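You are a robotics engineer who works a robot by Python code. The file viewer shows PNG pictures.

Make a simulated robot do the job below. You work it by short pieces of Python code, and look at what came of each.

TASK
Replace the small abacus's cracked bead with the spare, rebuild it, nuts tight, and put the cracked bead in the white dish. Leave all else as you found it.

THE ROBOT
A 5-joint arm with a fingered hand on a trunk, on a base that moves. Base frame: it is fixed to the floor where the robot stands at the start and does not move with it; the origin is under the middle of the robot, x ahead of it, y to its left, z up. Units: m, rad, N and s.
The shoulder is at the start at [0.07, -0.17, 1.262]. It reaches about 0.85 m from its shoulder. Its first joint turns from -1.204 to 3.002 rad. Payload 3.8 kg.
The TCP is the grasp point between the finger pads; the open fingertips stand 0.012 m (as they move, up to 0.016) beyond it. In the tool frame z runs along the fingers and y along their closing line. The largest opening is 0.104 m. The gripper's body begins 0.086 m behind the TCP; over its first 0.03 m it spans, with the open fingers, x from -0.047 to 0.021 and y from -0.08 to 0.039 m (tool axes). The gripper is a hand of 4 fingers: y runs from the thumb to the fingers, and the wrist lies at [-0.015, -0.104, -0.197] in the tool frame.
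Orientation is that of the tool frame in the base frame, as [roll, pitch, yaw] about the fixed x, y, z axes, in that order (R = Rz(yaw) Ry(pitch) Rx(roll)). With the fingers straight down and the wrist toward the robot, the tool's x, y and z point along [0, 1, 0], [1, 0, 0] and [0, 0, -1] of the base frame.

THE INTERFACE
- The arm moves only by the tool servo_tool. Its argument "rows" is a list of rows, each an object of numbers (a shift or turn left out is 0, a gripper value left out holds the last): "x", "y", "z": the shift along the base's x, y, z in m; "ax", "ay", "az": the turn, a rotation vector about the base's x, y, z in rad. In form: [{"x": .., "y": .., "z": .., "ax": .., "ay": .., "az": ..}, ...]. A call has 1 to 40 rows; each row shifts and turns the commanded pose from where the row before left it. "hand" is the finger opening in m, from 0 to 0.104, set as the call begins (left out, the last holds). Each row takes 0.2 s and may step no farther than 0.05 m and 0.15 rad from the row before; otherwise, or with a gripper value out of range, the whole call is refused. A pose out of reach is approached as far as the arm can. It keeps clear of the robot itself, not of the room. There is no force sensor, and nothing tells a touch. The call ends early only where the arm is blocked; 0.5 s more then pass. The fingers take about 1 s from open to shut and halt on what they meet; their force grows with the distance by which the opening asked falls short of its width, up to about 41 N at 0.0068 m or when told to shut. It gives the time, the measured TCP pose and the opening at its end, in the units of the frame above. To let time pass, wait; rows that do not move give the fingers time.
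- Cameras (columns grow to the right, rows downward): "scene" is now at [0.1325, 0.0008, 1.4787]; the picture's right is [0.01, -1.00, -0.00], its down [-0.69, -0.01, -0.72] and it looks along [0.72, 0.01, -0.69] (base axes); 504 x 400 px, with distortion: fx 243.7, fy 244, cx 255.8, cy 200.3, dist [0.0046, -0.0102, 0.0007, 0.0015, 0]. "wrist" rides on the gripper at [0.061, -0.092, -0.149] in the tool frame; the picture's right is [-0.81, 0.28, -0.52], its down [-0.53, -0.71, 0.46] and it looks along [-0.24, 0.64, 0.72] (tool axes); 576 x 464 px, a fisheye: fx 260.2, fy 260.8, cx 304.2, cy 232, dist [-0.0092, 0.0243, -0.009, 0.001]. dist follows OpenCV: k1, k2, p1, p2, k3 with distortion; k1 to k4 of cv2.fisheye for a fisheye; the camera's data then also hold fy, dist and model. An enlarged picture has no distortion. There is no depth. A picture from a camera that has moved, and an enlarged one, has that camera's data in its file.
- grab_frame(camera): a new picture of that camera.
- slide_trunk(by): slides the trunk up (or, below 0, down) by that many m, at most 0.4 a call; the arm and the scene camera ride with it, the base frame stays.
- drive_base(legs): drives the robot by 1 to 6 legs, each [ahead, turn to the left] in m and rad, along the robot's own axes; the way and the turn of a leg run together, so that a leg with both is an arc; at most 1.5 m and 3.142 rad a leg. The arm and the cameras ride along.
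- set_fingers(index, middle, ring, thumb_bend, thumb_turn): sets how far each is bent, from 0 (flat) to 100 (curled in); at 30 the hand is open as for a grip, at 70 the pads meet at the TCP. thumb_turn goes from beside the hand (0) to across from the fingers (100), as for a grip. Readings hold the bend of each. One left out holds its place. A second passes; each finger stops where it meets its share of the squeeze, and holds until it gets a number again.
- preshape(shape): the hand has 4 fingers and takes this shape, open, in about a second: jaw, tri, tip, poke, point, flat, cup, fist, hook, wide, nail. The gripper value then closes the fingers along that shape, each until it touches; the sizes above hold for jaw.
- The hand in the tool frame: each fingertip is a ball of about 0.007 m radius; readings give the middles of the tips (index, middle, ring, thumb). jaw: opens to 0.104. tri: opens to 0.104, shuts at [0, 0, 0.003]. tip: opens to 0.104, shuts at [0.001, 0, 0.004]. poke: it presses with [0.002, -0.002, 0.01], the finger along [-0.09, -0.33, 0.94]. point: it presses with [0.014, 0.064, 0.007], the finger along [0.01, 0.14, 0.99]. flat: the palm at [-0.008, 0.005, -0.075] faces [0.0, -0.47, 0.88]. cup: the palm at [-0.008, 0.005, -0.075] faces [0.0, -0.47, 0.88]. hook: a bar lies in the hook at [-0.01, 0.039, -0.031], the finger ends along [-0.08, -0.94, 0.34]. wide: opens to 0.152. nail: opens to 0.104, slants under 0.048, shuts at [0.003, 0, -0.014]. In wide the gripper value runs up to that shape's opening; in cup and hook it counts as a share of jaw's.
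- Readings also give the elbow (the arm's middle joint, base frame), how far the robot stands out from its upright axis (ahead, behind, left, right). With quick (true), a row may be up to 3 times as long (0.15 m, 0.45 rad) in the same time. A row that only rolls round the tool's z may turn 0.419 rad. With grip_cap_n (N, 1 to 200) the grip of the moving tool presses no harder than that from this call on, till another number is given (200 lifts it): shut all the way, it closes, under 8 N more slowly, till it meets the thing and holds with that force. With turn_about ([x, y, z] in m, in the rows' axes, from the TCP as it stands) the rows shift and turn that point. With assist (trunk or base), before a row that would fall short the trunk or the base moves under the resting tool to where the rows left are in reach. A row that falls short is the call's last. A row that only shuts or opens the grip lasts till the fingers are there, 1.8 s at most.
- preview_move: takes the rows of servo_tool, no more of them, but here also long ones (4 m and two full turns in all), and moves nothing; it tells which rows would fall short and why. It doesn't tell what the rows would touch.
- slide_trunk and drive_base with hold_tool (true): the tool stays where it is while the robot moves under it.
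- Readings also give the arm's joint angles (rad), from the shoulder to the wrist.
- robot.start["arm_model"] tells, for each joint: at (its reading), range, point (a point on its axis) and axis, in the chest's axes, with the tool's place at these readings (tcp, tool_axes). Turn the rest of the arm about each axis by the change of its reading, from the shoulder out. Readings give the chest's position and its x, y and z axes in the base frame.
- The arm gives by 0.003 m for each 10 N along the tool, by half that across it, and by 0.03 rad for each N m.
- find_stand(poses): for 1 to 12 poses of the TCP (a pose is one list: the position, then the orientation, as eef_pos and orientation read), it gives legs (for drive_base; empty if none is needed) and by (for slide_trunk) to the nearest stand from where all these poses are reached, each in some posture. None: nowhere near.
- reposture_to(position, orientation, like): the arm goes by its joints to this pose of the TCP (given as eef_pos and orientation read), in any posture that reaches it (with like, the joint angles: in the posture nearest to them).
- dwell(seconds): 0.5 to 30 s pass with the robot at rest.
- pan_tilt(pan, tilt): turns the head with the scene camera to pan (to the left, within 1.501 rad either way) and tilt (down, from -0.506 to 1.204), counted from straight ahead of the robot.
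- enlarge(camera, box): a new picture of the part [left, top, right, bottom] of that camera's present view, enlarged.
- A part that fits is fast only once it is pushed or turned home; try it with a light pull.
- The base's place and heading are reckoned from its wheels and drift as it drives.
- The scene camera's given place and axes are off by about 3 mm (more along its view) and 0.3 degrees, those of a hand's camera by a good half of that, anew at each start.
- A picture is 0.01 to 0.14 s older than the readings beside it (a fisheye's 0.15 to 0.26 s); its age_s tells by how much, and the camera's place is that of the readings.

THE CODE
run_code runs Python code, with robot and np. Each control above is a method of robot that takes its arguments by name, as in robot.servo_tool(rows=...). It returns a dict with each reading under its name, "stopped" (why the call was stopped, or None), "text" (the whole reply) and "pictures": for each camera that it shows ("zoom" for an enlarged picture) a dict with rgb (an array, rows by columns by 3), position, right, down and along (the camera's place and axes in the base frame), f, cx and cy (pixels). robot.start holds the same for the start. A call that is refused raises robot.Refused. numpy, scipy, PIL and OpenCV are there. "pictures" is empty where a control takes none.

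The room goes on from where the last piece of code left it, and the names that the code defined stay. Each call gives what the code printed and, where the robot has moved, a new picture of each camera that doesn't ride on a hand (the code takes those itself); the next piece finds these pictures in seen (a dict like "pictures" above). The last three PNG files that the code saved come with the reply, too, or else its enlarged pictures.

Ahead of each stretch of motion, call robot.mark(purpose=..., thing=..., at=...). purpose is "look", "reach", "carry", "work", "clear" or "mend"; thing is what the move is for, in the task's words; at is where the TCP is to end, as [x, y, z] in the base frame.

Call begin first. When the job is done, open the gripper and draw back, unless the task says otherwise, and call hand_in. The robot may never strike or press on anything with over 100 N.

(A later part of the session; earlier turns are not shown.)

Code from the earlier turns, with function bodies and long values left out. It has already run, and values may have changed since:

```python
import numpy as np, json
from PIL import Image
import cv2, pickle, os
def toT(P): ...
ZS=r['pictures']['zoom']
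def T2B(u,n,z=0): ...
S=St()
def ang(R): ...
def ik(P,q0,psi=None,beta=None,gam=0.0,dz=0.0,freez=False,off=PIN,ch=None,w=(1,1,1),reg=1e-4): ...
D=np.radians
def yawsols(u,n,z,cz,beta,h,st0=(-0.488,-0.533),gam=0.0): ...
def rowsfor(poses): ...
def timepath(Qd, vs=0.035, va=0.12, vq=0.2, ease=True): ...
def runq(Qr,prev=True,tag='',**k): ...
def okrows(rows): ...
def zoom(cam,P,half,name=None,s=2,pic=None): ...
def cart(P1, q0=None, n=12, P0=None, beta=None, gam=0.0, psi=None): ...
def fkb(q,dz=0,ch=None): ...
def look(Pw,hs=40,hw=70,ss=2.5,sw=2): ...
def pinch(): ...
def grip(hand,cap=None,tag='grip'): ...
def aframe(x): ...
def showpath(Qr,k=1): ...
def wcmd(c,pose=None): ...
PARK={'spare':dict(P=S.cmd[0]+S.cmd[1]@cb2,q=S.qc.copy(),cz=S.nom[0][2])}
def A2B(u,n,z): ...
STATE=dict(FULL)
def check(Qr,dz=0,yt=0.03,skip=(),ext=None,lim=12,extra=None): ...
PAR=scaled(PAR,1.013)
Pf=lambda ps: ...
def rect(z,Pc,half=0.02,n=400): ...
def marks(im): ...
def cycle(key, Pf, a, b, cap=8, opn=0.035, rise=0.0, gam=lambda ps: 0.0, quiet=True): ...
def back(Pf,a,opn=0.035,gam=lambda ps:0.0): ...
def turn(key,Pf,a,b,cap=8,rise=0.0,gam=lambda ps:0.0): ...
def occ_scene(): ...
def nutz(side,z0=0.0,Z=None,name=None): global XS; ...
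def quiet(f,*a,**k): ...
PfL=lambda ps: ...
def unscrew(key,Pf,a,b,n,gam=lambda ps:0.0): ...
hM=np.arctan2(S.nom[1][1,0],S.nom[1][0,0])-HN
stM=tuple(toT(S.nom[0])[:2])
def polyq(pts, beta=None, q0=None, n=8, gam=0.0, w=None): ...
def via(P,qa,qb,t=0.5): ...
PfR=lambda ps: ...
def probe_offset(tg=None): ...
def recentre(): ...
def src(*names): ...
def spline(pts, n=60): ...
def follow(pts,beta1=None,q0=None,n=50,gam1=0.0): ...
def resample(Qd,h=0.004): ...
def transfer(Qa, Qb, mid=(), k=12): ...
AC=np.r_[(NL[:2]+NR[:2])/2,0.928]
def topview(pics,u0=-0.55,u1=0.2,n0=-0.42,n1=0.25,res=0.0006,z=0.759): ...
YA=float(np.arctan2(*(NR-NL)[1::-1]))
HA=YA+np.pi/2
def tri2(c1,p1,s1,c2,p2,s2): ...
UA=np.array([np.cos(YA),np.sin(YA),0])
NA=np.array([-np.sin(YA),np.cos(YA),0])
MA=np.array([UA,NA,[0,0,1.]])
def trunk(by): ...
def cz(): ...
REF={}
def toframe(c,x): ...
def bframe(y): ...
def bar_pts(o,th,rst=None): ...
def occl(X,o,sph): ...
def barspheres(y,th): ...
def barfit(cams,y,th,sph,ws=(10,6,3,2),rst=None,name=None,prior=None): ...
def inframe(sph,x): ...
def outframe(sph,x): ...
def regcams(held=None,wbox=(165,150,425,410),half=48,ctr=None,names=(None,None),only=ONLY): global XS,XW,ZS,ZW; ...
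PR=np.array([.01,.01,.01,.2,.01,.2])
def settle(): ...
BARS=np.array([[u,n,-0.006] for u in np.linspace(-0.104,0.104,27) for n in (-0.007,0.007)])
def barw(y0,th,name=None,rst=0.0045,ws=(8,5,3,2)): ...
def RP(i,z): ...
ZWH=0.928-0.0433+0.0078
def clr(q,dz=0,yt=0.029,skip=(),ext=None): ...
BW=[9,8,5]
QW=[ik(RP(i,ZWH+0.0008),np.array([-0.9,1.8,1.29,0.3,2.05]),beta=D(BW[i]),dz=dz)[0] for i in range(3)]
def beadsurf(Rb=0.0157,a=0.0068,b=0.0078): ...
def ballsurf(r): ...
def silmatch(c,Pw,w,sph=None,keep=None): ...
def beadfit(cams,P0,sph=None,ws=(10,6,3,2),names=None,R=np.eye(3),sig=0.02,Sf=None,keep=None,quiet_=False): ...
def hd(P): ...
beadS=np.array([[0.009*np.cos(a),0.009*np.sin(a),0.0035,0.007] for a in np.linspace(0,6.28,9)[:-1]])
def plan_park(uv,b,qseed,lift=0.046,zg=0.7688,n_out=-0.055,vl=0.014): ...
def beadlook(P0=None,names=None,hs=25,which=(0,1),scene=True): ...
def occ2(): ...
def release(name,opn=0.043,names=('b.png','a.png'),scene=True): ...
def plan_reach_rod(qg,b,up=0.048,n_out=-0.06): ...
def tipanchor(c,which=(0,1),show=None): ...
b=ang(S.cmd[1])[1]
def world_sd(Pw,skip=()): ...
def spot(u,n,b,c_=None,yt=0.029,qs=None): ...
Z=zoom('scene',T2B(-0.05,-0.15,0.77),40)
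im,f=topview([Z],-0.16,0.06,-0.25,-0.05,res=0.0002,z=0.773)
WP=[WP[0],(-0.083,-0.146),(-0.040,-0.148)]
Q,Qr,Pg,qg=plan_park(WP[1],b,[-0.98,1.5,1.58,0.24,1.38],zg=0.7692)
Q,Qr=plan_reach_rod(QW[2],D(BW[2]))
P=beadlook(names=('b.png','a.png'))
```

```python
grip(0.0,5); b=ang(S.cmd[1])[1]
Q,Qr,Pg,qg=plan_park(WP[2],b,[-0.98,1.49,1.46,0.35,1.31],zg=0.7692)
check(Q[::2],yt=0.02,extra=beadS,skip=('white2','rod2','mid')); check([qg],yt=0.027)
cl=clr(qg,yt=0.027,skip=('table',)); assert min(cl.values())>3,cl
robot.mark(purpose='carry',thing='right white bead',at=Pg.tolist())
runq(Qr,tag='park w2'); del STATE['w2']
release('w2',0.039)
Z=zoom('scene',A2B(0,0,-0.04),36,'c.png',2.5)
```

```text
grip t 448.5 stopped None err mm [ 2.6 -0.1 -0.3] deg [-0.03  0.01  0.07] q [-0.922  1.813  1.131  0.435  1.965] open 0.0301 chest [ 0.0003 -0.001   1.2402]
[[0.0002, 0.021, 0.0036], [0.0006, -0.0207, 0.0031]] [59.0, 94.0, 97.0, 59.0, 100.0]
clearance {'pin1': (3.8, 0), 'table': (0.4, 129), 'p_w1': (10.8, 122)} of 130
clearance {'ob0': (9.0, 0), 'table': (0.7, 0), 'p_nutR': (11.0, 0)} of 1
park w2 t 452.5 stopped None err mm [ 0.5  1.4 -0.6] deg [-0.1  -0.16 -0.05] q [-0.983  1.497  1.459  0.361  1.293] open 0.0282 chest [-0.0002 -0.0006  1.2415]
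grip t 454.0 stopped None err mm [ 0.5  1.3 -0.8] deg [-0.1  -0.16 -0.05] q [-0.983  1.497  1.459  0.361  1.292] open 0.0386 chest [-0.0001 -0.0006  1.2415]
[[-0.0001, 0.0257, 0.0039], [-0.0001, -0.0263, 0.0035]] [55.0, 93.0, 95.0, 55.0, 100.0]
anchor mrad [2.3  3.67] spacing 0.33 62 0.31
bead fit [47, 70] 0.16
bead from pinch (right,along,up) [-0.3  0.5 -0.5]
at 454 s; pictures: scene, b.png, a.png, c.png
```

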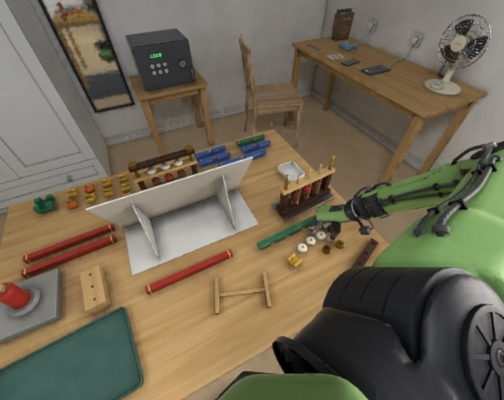

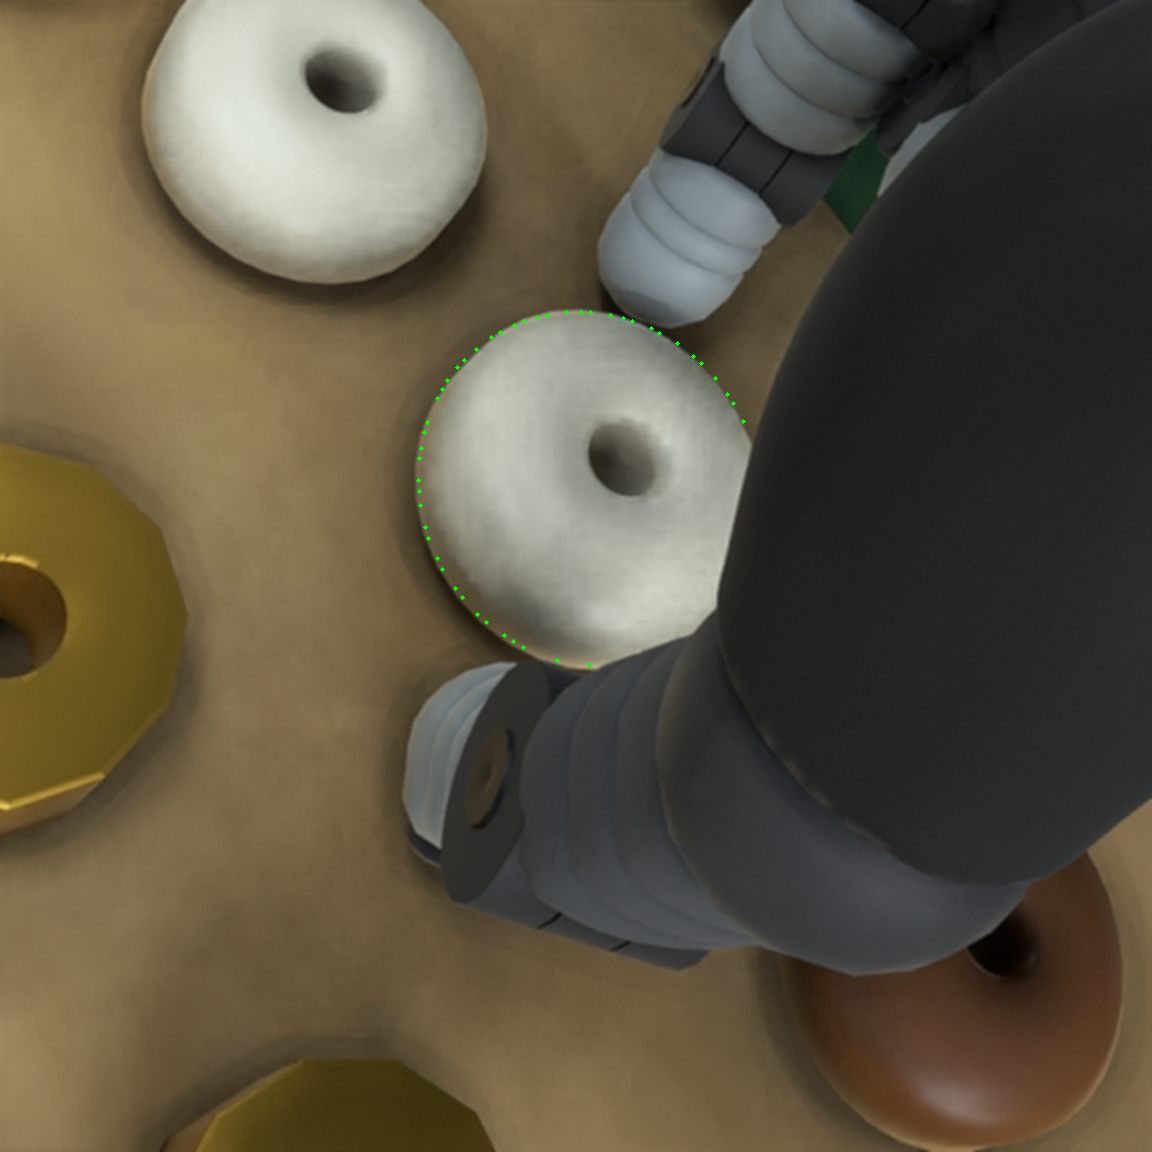

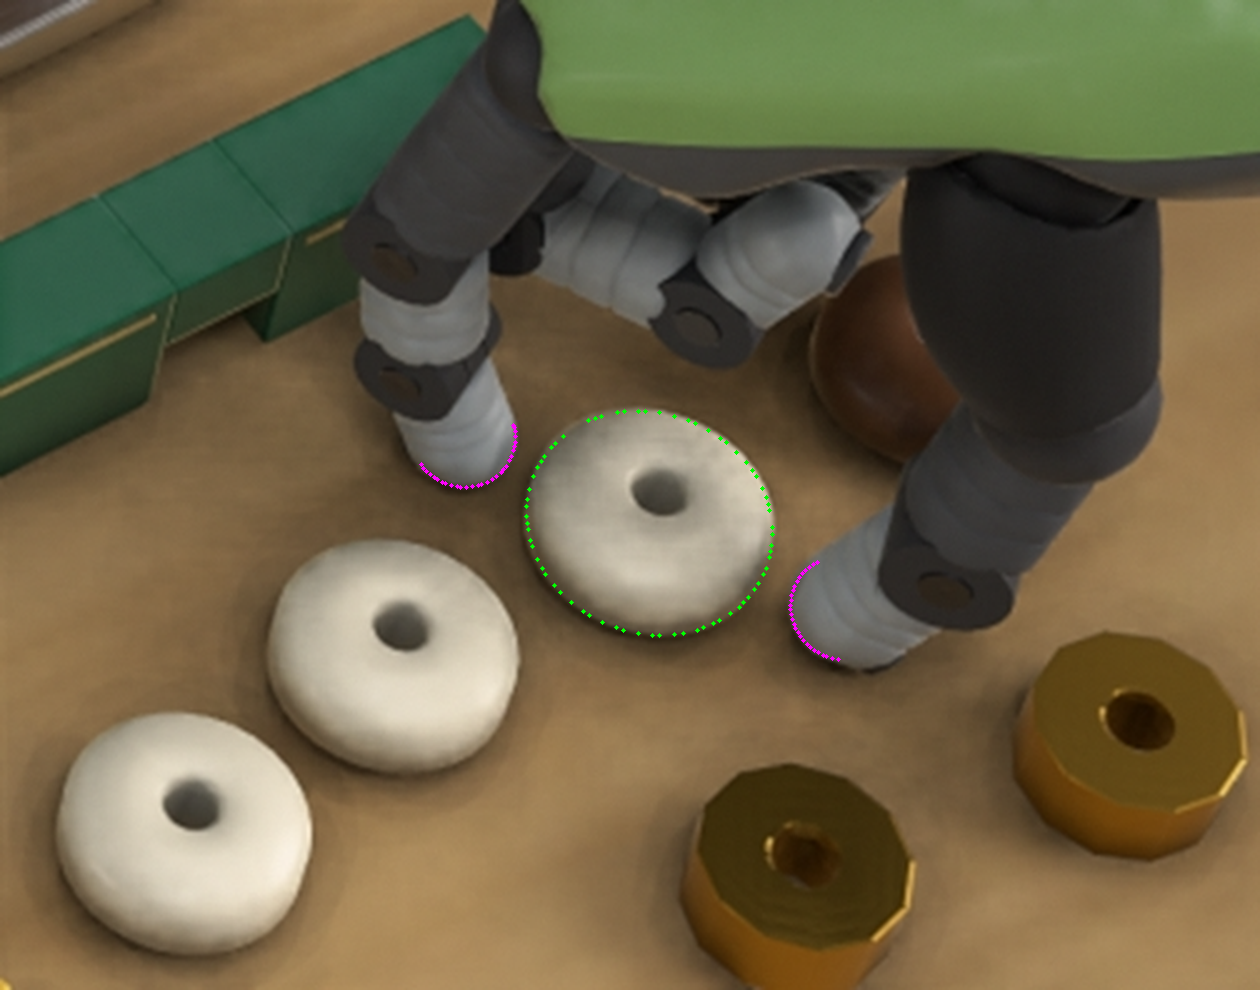

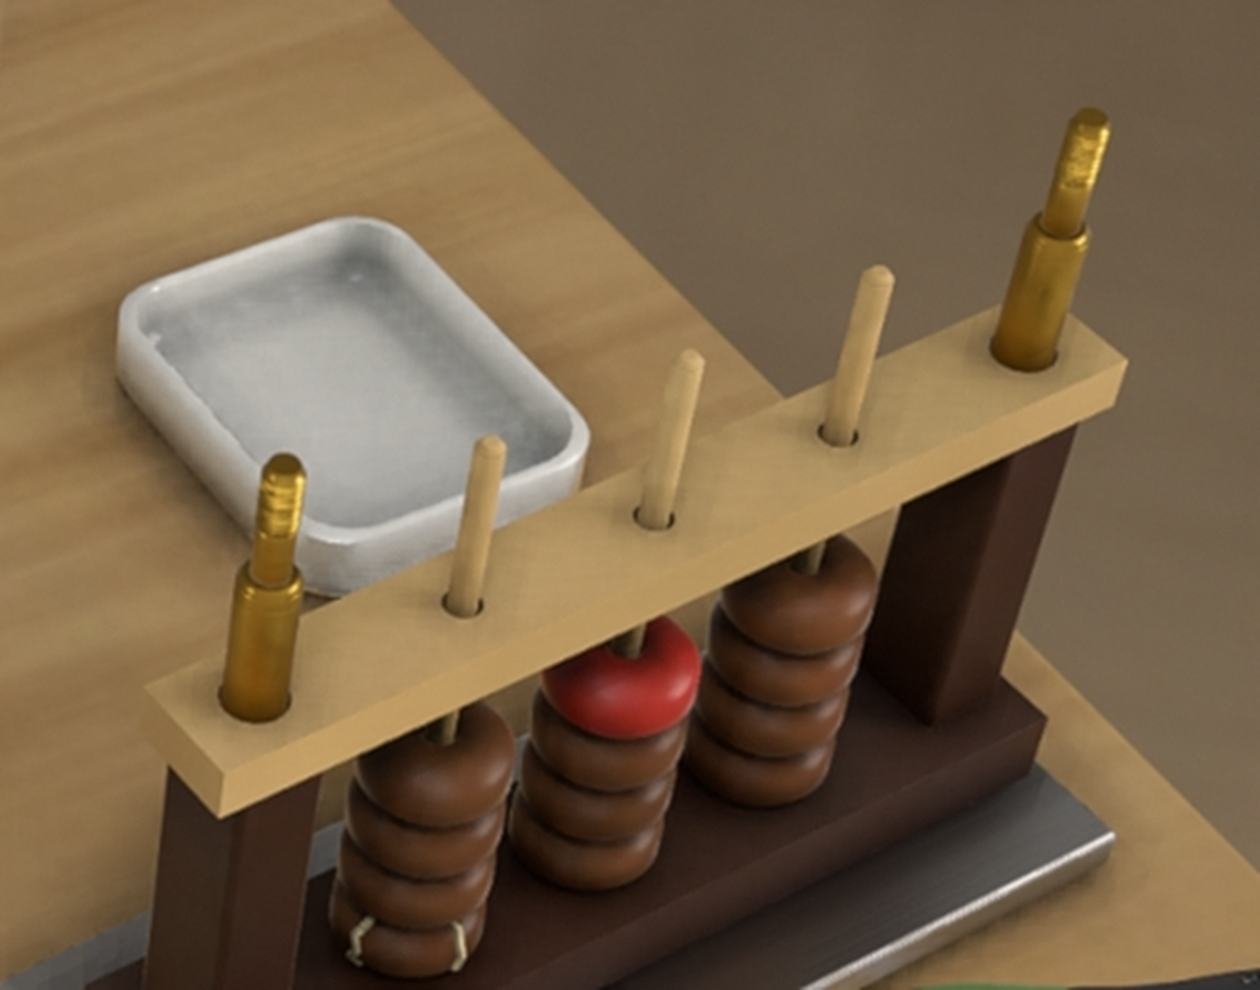

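```python
Pm_=RP(1,0.8803)-0.0005*NA
for du in (0,0.002,0.004):
    qmid,_,e=ik(Pm_+du*UA,np.array([-0.91,1.81,1.29,0.3,2.05]),psi=HA); print(du,np.degrees(ang(fkb(qmid)[1])[1]).round(1),clr(qmid,yt=0.026,skip=('mid',)),clr(qmid,yt=0.017,skip=('mid',)))
qmid,_,e=ik(Pm_,qmid,psi=HA); bm=ang(fkb(qmid)[1])[1]
Q,Qr=plan_reach_rod(qmid,bm,up=0.06); showpath(Qr,2); check(Q[::2],yt=0.026)
for u,n in ((-0.19,-0.262),(-0.21,-0.27),(-0.25,-0.29),(-0.23,-0.28)):
    print(u,n,[(p,q.round(2).tolist()) for p,q in yawsols(u,n,0.769,1.32,bm,hM,stM)])
```

```text
0 9.8 {'rod2': -0.1, 'rod1': 4.2, 'stack1': 22.3} {'rod2': -0.1, 'rod1': 4.2, 'stack1': 20.2}
0.002 9.5 {'rod2': -1.9, 'rod1': 6.0, 'stack1': 22.3} {'rod2': -1.9, 'rod1': 6.0, 'stack1': 20.2}
0.004 9.3 {'rod2': -3.6, 'rod1': 7.9, 'stack1': 22.4} {'rod2': -3.6, 'rod1': 7.5, 'stack1': 20.2}
[-0.04  -0.148  0.776] [31.  7.  0.] [-0.99  1.53  1.42  0.45  1.3 ]
[-0.035 -0.136  0.81 ] [36. 12. -0.] [-1.    1.61  1.3   0.7   1.37]
[-0.023 -0.107  0.85 ] [33. 16. -1.] [-0.95  1.66  1.2   0.84  1.5 ]
[-0.013 -0.082  0.893] [31. 19. -2.] [-0.9   1.71  1.09  0.97  1.62]
[-0.005 -0.062  0.939] [29. 22. -2.] [-0.86  1.76  0.99  1.1   1.75]
[ 0.001 -0.015  0.941] [25. 13. -0.] [-0.86  1.84  1.04  0.88  1.79]
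[0.003 0.001 0.914] [15. 10.  0.] [-0.88  1.84  1.15  0.62  1.88]
[0.003 0.001 0.886] [ 3. 10.  0.] [-0.89  1.81  1.26  0.37  2.01]
[0.003 0.001 0.88 ] [ 0. 10.  0.] [-0.9   1.8   1.28  0.32  2.05]
clearance {'mid': (6.2, 157), 'rod1': (4.2, 153), 'rod2': (-0.1, 159), 'ob0': (9.8, 0), 'table': (0.7, 0), 'p_nutR': (11.8, 0), 'p_w2': (3.3, 6)} of 160
-0.19 -0.262 [(-2, [-0.91, 0.81, 1.92, -0.33, 1.08])]
-0.21 -0.27 [(-2, [-0.91, 0.75, 1.96, -0.38, 1.02])]
-0.25 -0.29 [(-2, [-0.92, 0.59, 2.03, -0.45, 0.86])]
-0.23 -0.28 [(-2, [-0.92, 0.67, 2.0, -0.42, 0.94])]
at 454 s; pictures: none, as the robot has not moved
```

```python
for d_ in (0.006,0.009,0.012,0.015):
  for du in (0,0.001):
    q,_,e=ik(Pm_+du*UA,qmid,psi=HA,dz=d_); print(d_,du,np.degrees(ang(fkb(q)[1])[1]).round(1),clr(q,d_,yt=0.026,skip=('mid',)))
```

```text
0.006 0 7.6 {'rod2': 1.3, 'rod1': 2.9, 'stack1': 22.3}
0.006 0.001 7.5 {'rod2': 0.4, 'rod1': 3.8, 'stack1': 22.3}
0.009 0 6.4 {'rod1': 2.1, 'rod2': 2.1, 'stack1': 22.3}
0.009 0.001 6.3 {'rod2': 1.2, 'rod1': 3.0, 'stack1': 22.3}
0.012 0 5.1 {'rod1': 1.3, 'rod2': 3.0, 'stack1': 22.3}
0.012 0.001 5.0 {'rod2': 2.1, 'rod1': 2.2, 'stack1': 22.3}
0.015 0 3.8 {'rod1': 0.5, 'rod2': 3.9, 'stack1': 22.3}
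0.015 0.001 3.7 {'rod1': 1.4, 'rod2': 3.0, 'stack1': 22.3}
at 454 s; pictures: none, as the robot has not moved
```

```python
trunk(0.009)
Pm_=RP(1,0.8805)-0.0003*NA
qmid,_,e=ik(Pm_,qmid,psi=HA); bm=ang(fkb(qmid)[1])[1]
Q,Qr=plan_reach_rod(qmid,bm,up=0.06); check(Q[::2],yt=0.026)
robot.mark(purpose='reach',thing='middle beam',at=Pm_.tolist())
runq(Qr,tag='to mid'); settle()
XW=np.r_[AC-0.002*NA,YA,0,0]
cw,cs,hA=regcams(); print((MA@(pinch()-XW[:3])*1000).round(1))
Za,Zb=look(pinch()+[0,0,0.012],hs=30,hw=80)
```

```text
trunk t 455.4 stopped None err mm [ 0.8  0.9 -1.6] deg [-0.15 -0.26 -0.05] q [-0.983  1.497  1.459  0.36   1.292] open 0.0387 chest [ 0.0014 -0.0001  1.2493]
clearance {'mid': (6.0, 158), 'rod1': (2.1, 152), 'rod2': (2.2, 159), 'ob0': (11.4, 0), 'table': (9.7, 0), 'p_w2': (3.4, 0)} of 160
to mid t 458.9 stopped None err mm [2.1 2.1 0.9] deg [-0.38 -0.05 -0.44] q [-0.929  1.826  1.319  0.222  2.039] open 0.0387 chest [0.0003 0.0004 1.2501]
abacus by wrist [-0.2 -0.6  0. ] 0.39 235 0.43 | scene [ 1.4 -4.9 -0.1] -0.19 299 0.24
[  0.2  -1.2 -47.5]
at 459 s; pictures: scene, a.png, b.png
```

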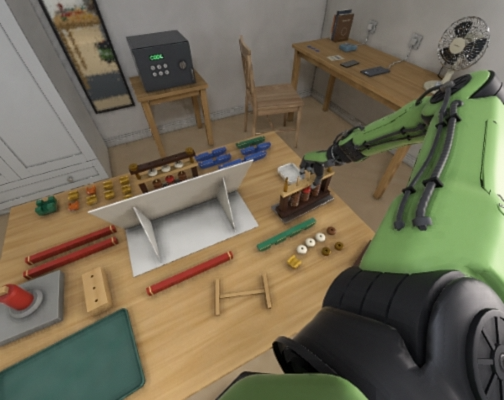

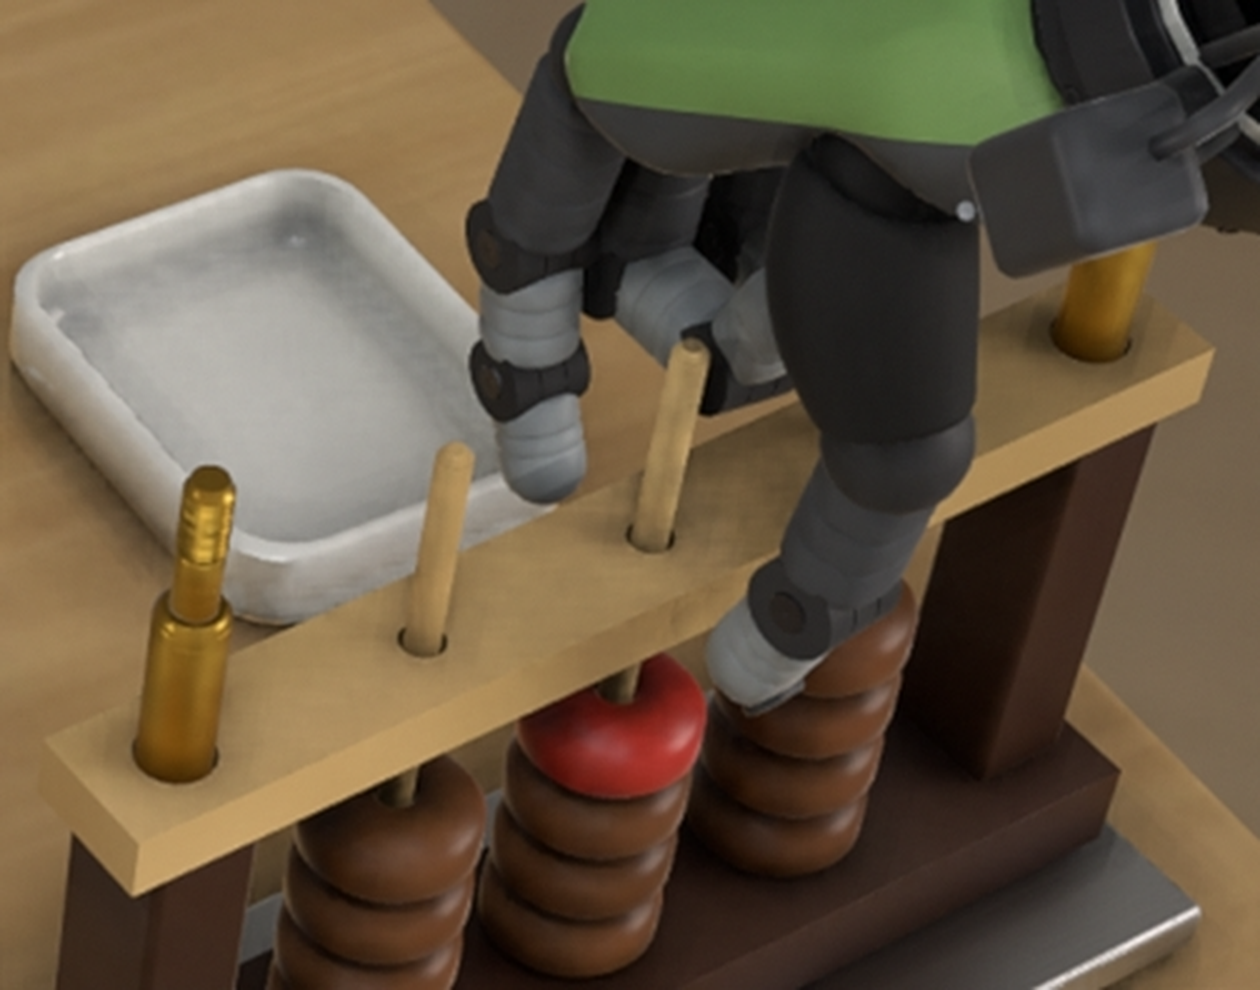

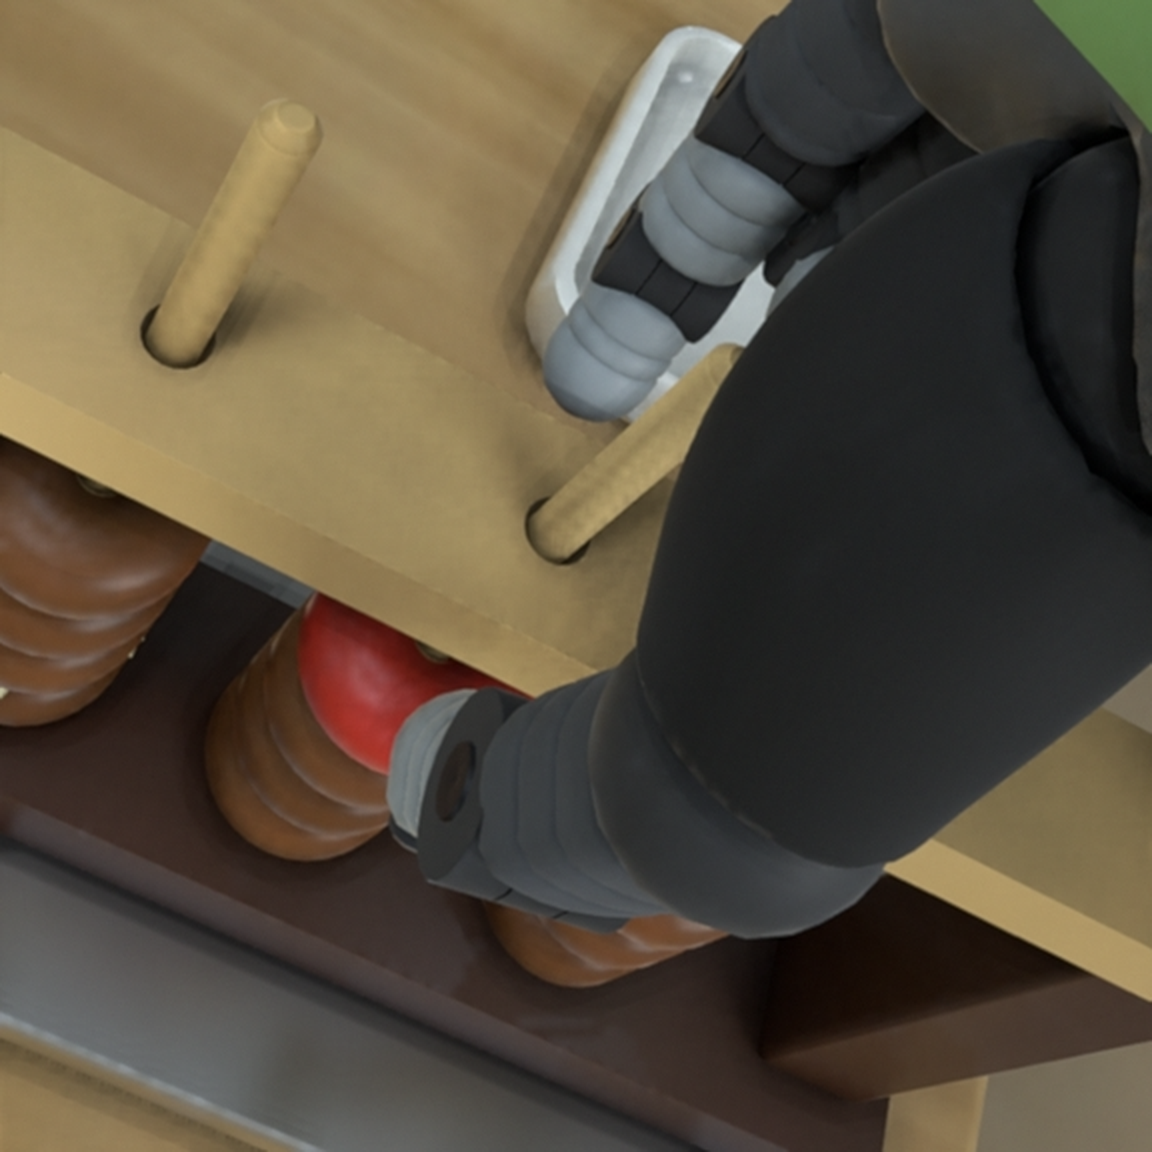

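```python
P,g=tri2(tipanchor(Za),(651,537),2.5,wcmd(Zb),(558,530),2); print((MA@(P-pinch())*1000).round(1),round(g*1000,2))
Pm_=Pm_+0.0009*NA-[0,0,0.0004]
qmid,_,e=ik(Pm_,qmid,psi=HA+D(0.3)); bm=ang(fkb(qmid)[1])[1]
runq([qmid,qmid],tag='close',hand=0.0,grip_cap_n=7); grip(0.0,18); settle()
cw,cs,hA=regcams(); print((MA@(pinch()-XW[:3])*1000).round(1))
REF['mid0']=(ZW,ZS,S.cmd,S.qc.copy(),cz(),XW.copy(),S.tips.copy())
robot.mark(purpose='carry',thing='middle beam',at=T2B(-0.21,-0.275,0.769).tolist())
trunk(0.03); settle()
del STATE['mid']
Za,Zb=look(pinch()-[0,0,0.02],hs=45,hw=125)
```

```text
anchor mrad [3.96 2.39] spacing -0.24 64 0.25
[-0.1  0.1  4.5] 0.89
close t 460.3 stopped None err mm [1.5 1.9 0.9] deg [-0.13 -0.23 -0.14] q [-0.929  1.827  1.325  0.213  2.025] open 0.0221 chest [ 0.0003 -0.      1.2499]
grip t 461.0 stopped None err mm [1.4 1.9 0.9] deg [-0.13 -0.23 -0.14] q [-0.929  1.827  1.325  0.213  2.025] open 0.0211 chest [ 0.0003 -0.      1.2499]
[[-0.0005, 0.0163, 0.0051], [-0.0004, -0.0178, 0.003]] [62.0, 96.0, 98.0, 62.0, 100.0]
abacus by wrist [ 0.2 -0.4 -0.1] 0.29 235 0.23 | scene [ 0.8 -5.5  1.1] -0.1 296 0.24
[ -0.2  -0.5 -47.8]
trunk t 462.5 stopped None err mm [ 2.8  1.  -0.7] deg [-0.13 -0.23 -0.14] q [-0.929  1.827  1.325  0.213  2.025] open 0.0211 chest [0.0011 0.0001 1.2795]
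at 463 s; pictures: scene, a.png, b.png
```

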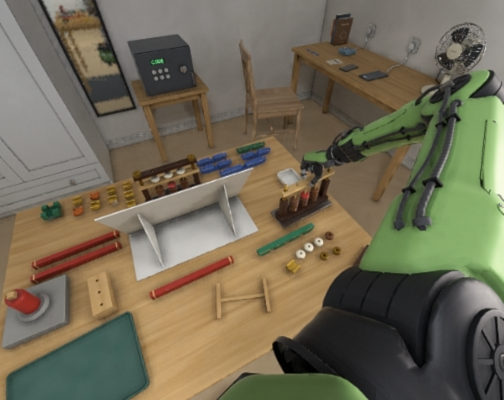

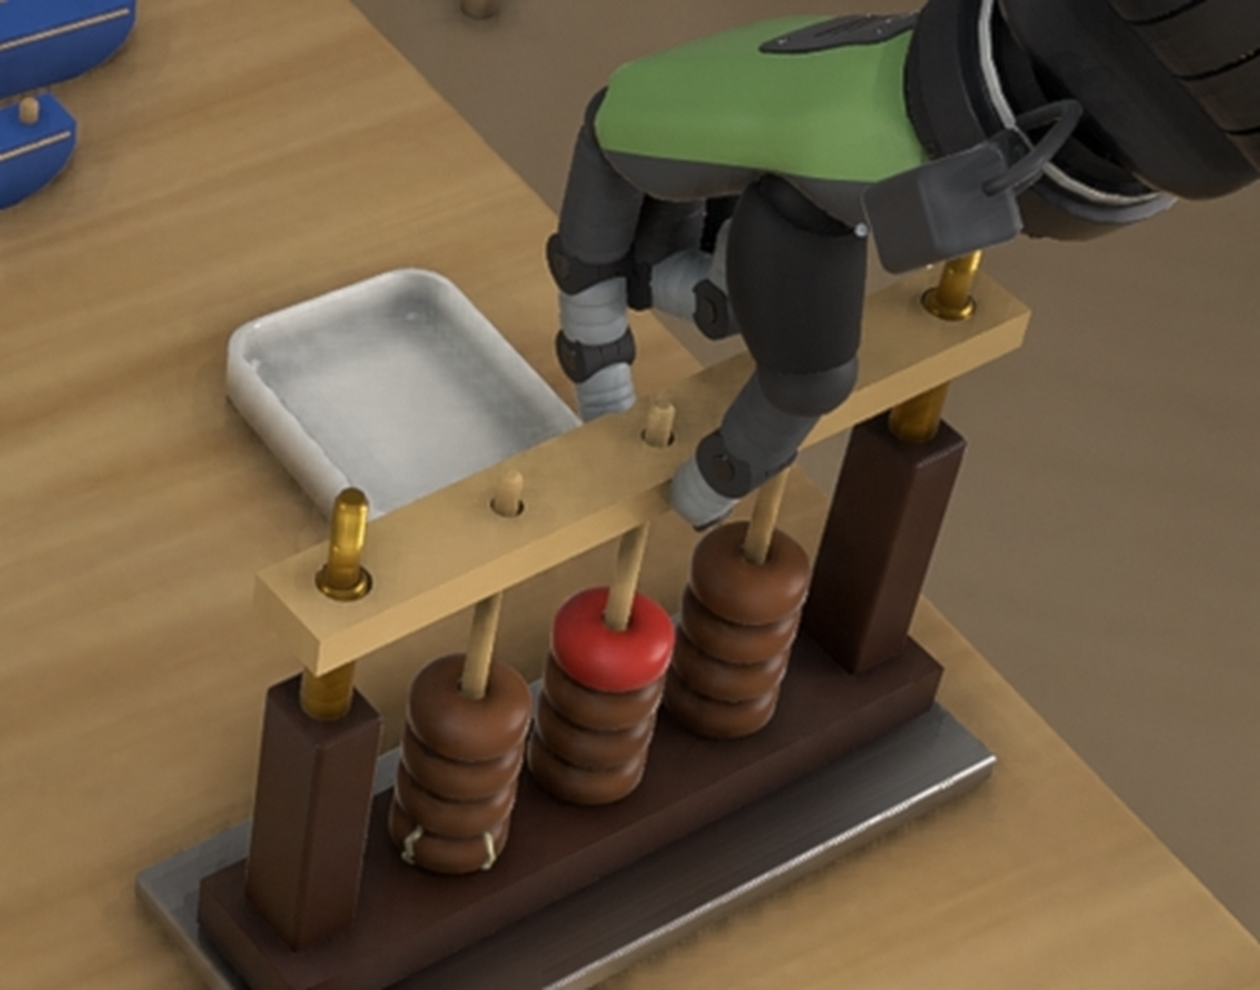

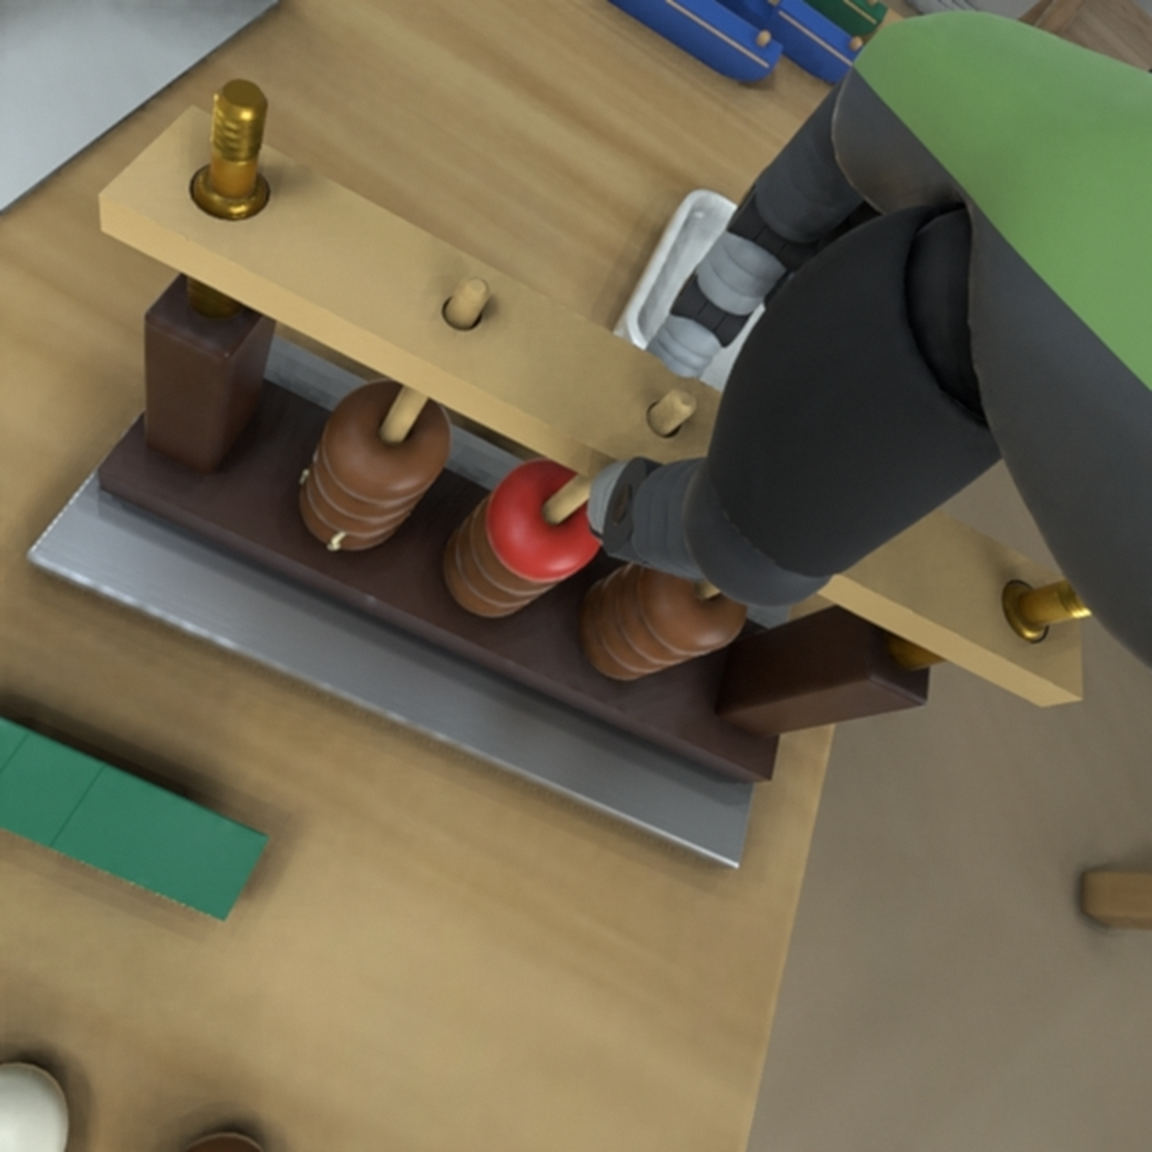

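```python
y=np.array([0,0,-0.0138,0,0,0.0]); TM=PAR['tm']
cw,cs,hA=regcams(barspheres(y,TM),names=('c.png',None))
PARrh=PAR['rh']; PAR['rh']=0.0038
y=barfit([cw,cs],y,TM,hA,ws=(6,4,3,2),rst=0.0065,prior=PR)
REF['mid1']=(ZW,ZS,S.cmd,S.qc.copy(),cz(),XW.copy(),y.copy())
trunk(0.052); settle()
y=y+[0,0,0.052,0,0,0]
cw,cs,hA=regcams(barspheres(y,TM),ctr=A2B(0,0,-0.03))
y=barfit([cw,cs],y,TM,hA,ws=(6,4,3,2),rst=0.0065,prior=PR,name=('b.png','a.png'))
print((MA@(pinch()-XW[:3])*1000).round(1))
REF['mid2']=(ZW,ZS,S.cmd,S.qc.copy(),cz(),XW.copy(),y.copy())
```

```text
abacus by wrist [-0.3 -1.  -5.8] 0.4 165 0.35 | scene [ 1.3 -5.  -0.2] -0.12 229 0.25
bar mm [ -0.9  -1.  -11.6] yaw,roll,pitch deg [0.35 0.04 0.47] [44, 159] 0.2
trunk t 464.3 stopped None err mm [ 2.   1.1 -1.3] deg [-0.05 -0.16 -0.14] q [-0.927  1.827  1.326  0.213  2.025] open 0.0207 chest [ 0.0005 -0.      1.3309]
abacus by wrist [-0.3 -1.1  0.4] 0.38 322 0.37 | scene [ 0.9 -5.4  0.2] -0.13 346 0.25
bar mm [ 0.6  0.4 38.3] yaw,roll,pitch deg [ 0.24 -0.23  0.62] [151, 162] 0.24
[ 0.3  0.2 33.7]
at 465 s; pictures: scene, c.png, b.png, a.png
```

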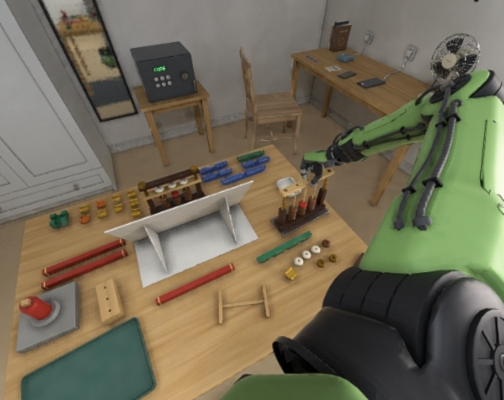

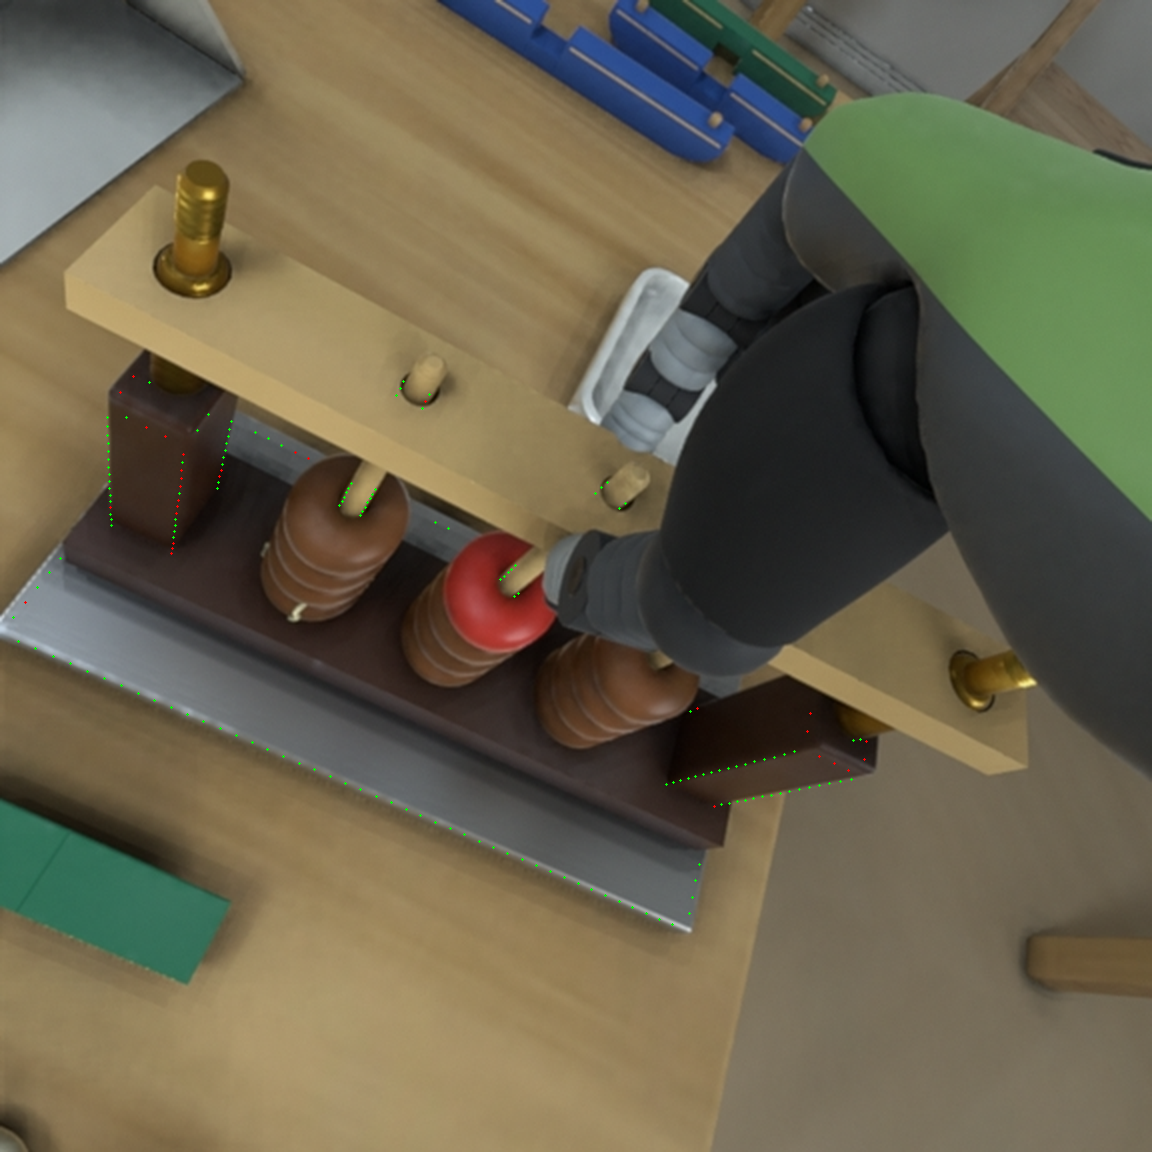

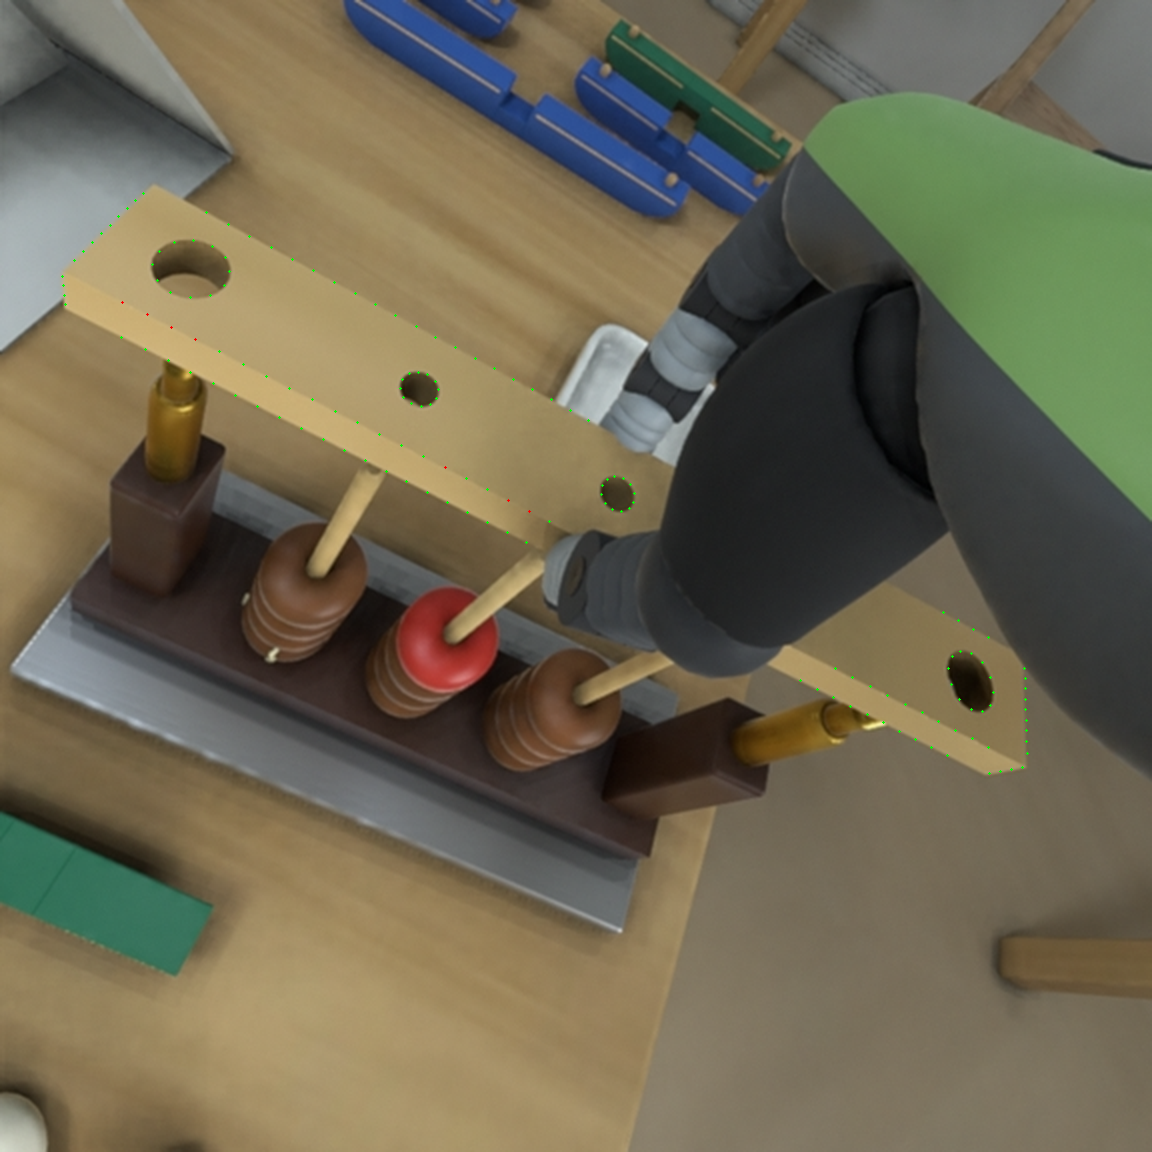

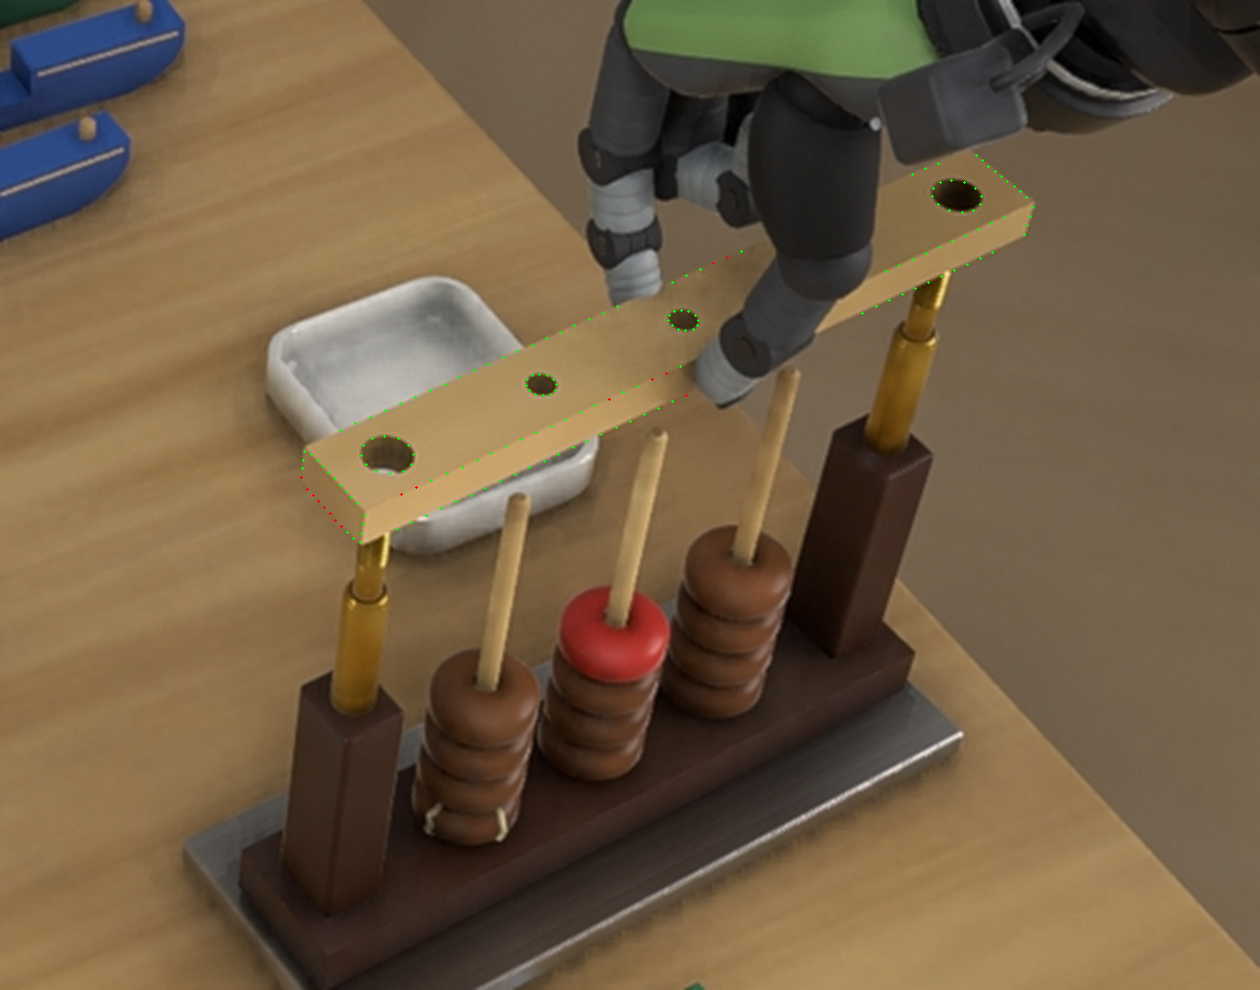

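```python
t,R=bframe(y); tA,RA=aframe(XW); tb_,Rb_=tA+RA@t,RA@R
barT=np.c_[(tb_+BARS@Rb_.T-S.cmd[0])@S.cmd[1],np.full(len(BARS),0.0062)]
bl=ang(S.cmd[1])[1]-y[5]; print(np.degrees(bl),cz())
for u,n in ((-0.21,-0.275),(-0.235,-0.285),(-0.25,-0.29)):
    print(u,n,[(p,q.round(2).tolist()) for p,q in yawsols(u,n,0.769,cz(),bl,hM,stM)])
Pg=T2B(-0.235,-0.283,0.7697)
qg,_,e=ik(Pg,np.array([-0.92,0.67,2.0,-0.42,0.94]),beta=bl); print(qg,e)
Qa=cart(pinch()+[0,0,0.008]-0.022*NA,beta=bl+D(4)); Qb=cart(Pg+[0,0,0.028],q0=qg,beta=bl+D(2))[::-1]
qm=via(T2B(-0.015,-0.075,0.955),Qa[-1],Qb[0],0.1)
Q=transfer(Qa,Qb,mid=[qm]); Qr=timepath(Q,vs=0.028,va=0.08,vq=0.12); showpath(Qr,2); check(Q[::2],yt=0.018,extra=barT,lim=25)
print(okrows(rowsfor([fkb(q) for q in Qr]))[0])
```

```text
5.074598691598586 1.331
-0.21 -0.275 [(0, [-0.88, 0.67, 1.95, -0.43, 0.86])]
-0.235 -0.285 [(0, [-0.87, 0.57, 1.98, -0.48, 0.76])]
-0.25 -0.29 [(0, [-0.86, 0.5, 2.0, -0.51, 0.7])]
[-0.8875  0.5933  1.9985 -0.4671  0.7687] 3.3217679162866887e-09
[ 0.003 -0.002  0.963] [3. 6. 0.] [-0.92  1.81  1.3   0.28  1.98]
[ 0.003 -0.018  0.969] [11.  9.  0.] [-0.89  1.77  1.24  0.47  1.85]
[-0.009 -0.057  0.959] [16. 16.  0.] [-0.9   1.7   1.2   0.66  1.8 ]
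[-0.023 -0.093  0.928] [16. 19. -1.] [-0.9   1.6   1.25  0.65  1.72]
[-0.041 -0.124  0.887] [14. 18. -2.] [-0.91  1.48  1.36  0.5   1.61]
[-0.067 -0.156  0.851] [13. 16. -3.] [-0.92  1.36  1.48  0.34  1.49]
[-0.099 -0.188  0.822] [11. 14. -3.] [-0.92  1.22  1.61  0.17  1.36]
[-0.138 -0.22   0.802] [ 9. 12. -3.] [-0.93  1.08  1.74 -0.01  1.22]
[-0.182 -0.25   0.793] [ 7. 10. -2.] [-0.94  0.93  1.89 -0.2   1.07]
[-0.228 -0.279  0.796] [ 5.  7. -0.] [-0.95  0.76  2.05 -0.42  0.91]
[-0.235 -0.283  0.77 ] [1. 5. 0.] [-0.89  0.59  2.   -0.47  0.77]
[-0.235 -0.283  0.77 ] [1. 5. 0.] [-0.89  0.59  2.   -0.47  0.77]
clearance {'studR': (21.9, 35), 'pin-1': (13.3, 0), 'pin1': (0.9, 30), 'ob1': (12.2, 164), 'ob4': (15.3, 197), 'table': (1.7, 246), 'p_spare': (20.2, 135), 'p_nutL': (5.6, 171), 'p_nutR': (11.5, 153), 'p_top': (18.8, 246), 'p_w2': (22.0, 141)} of 247
True
at 465 s; pictures: scene
```

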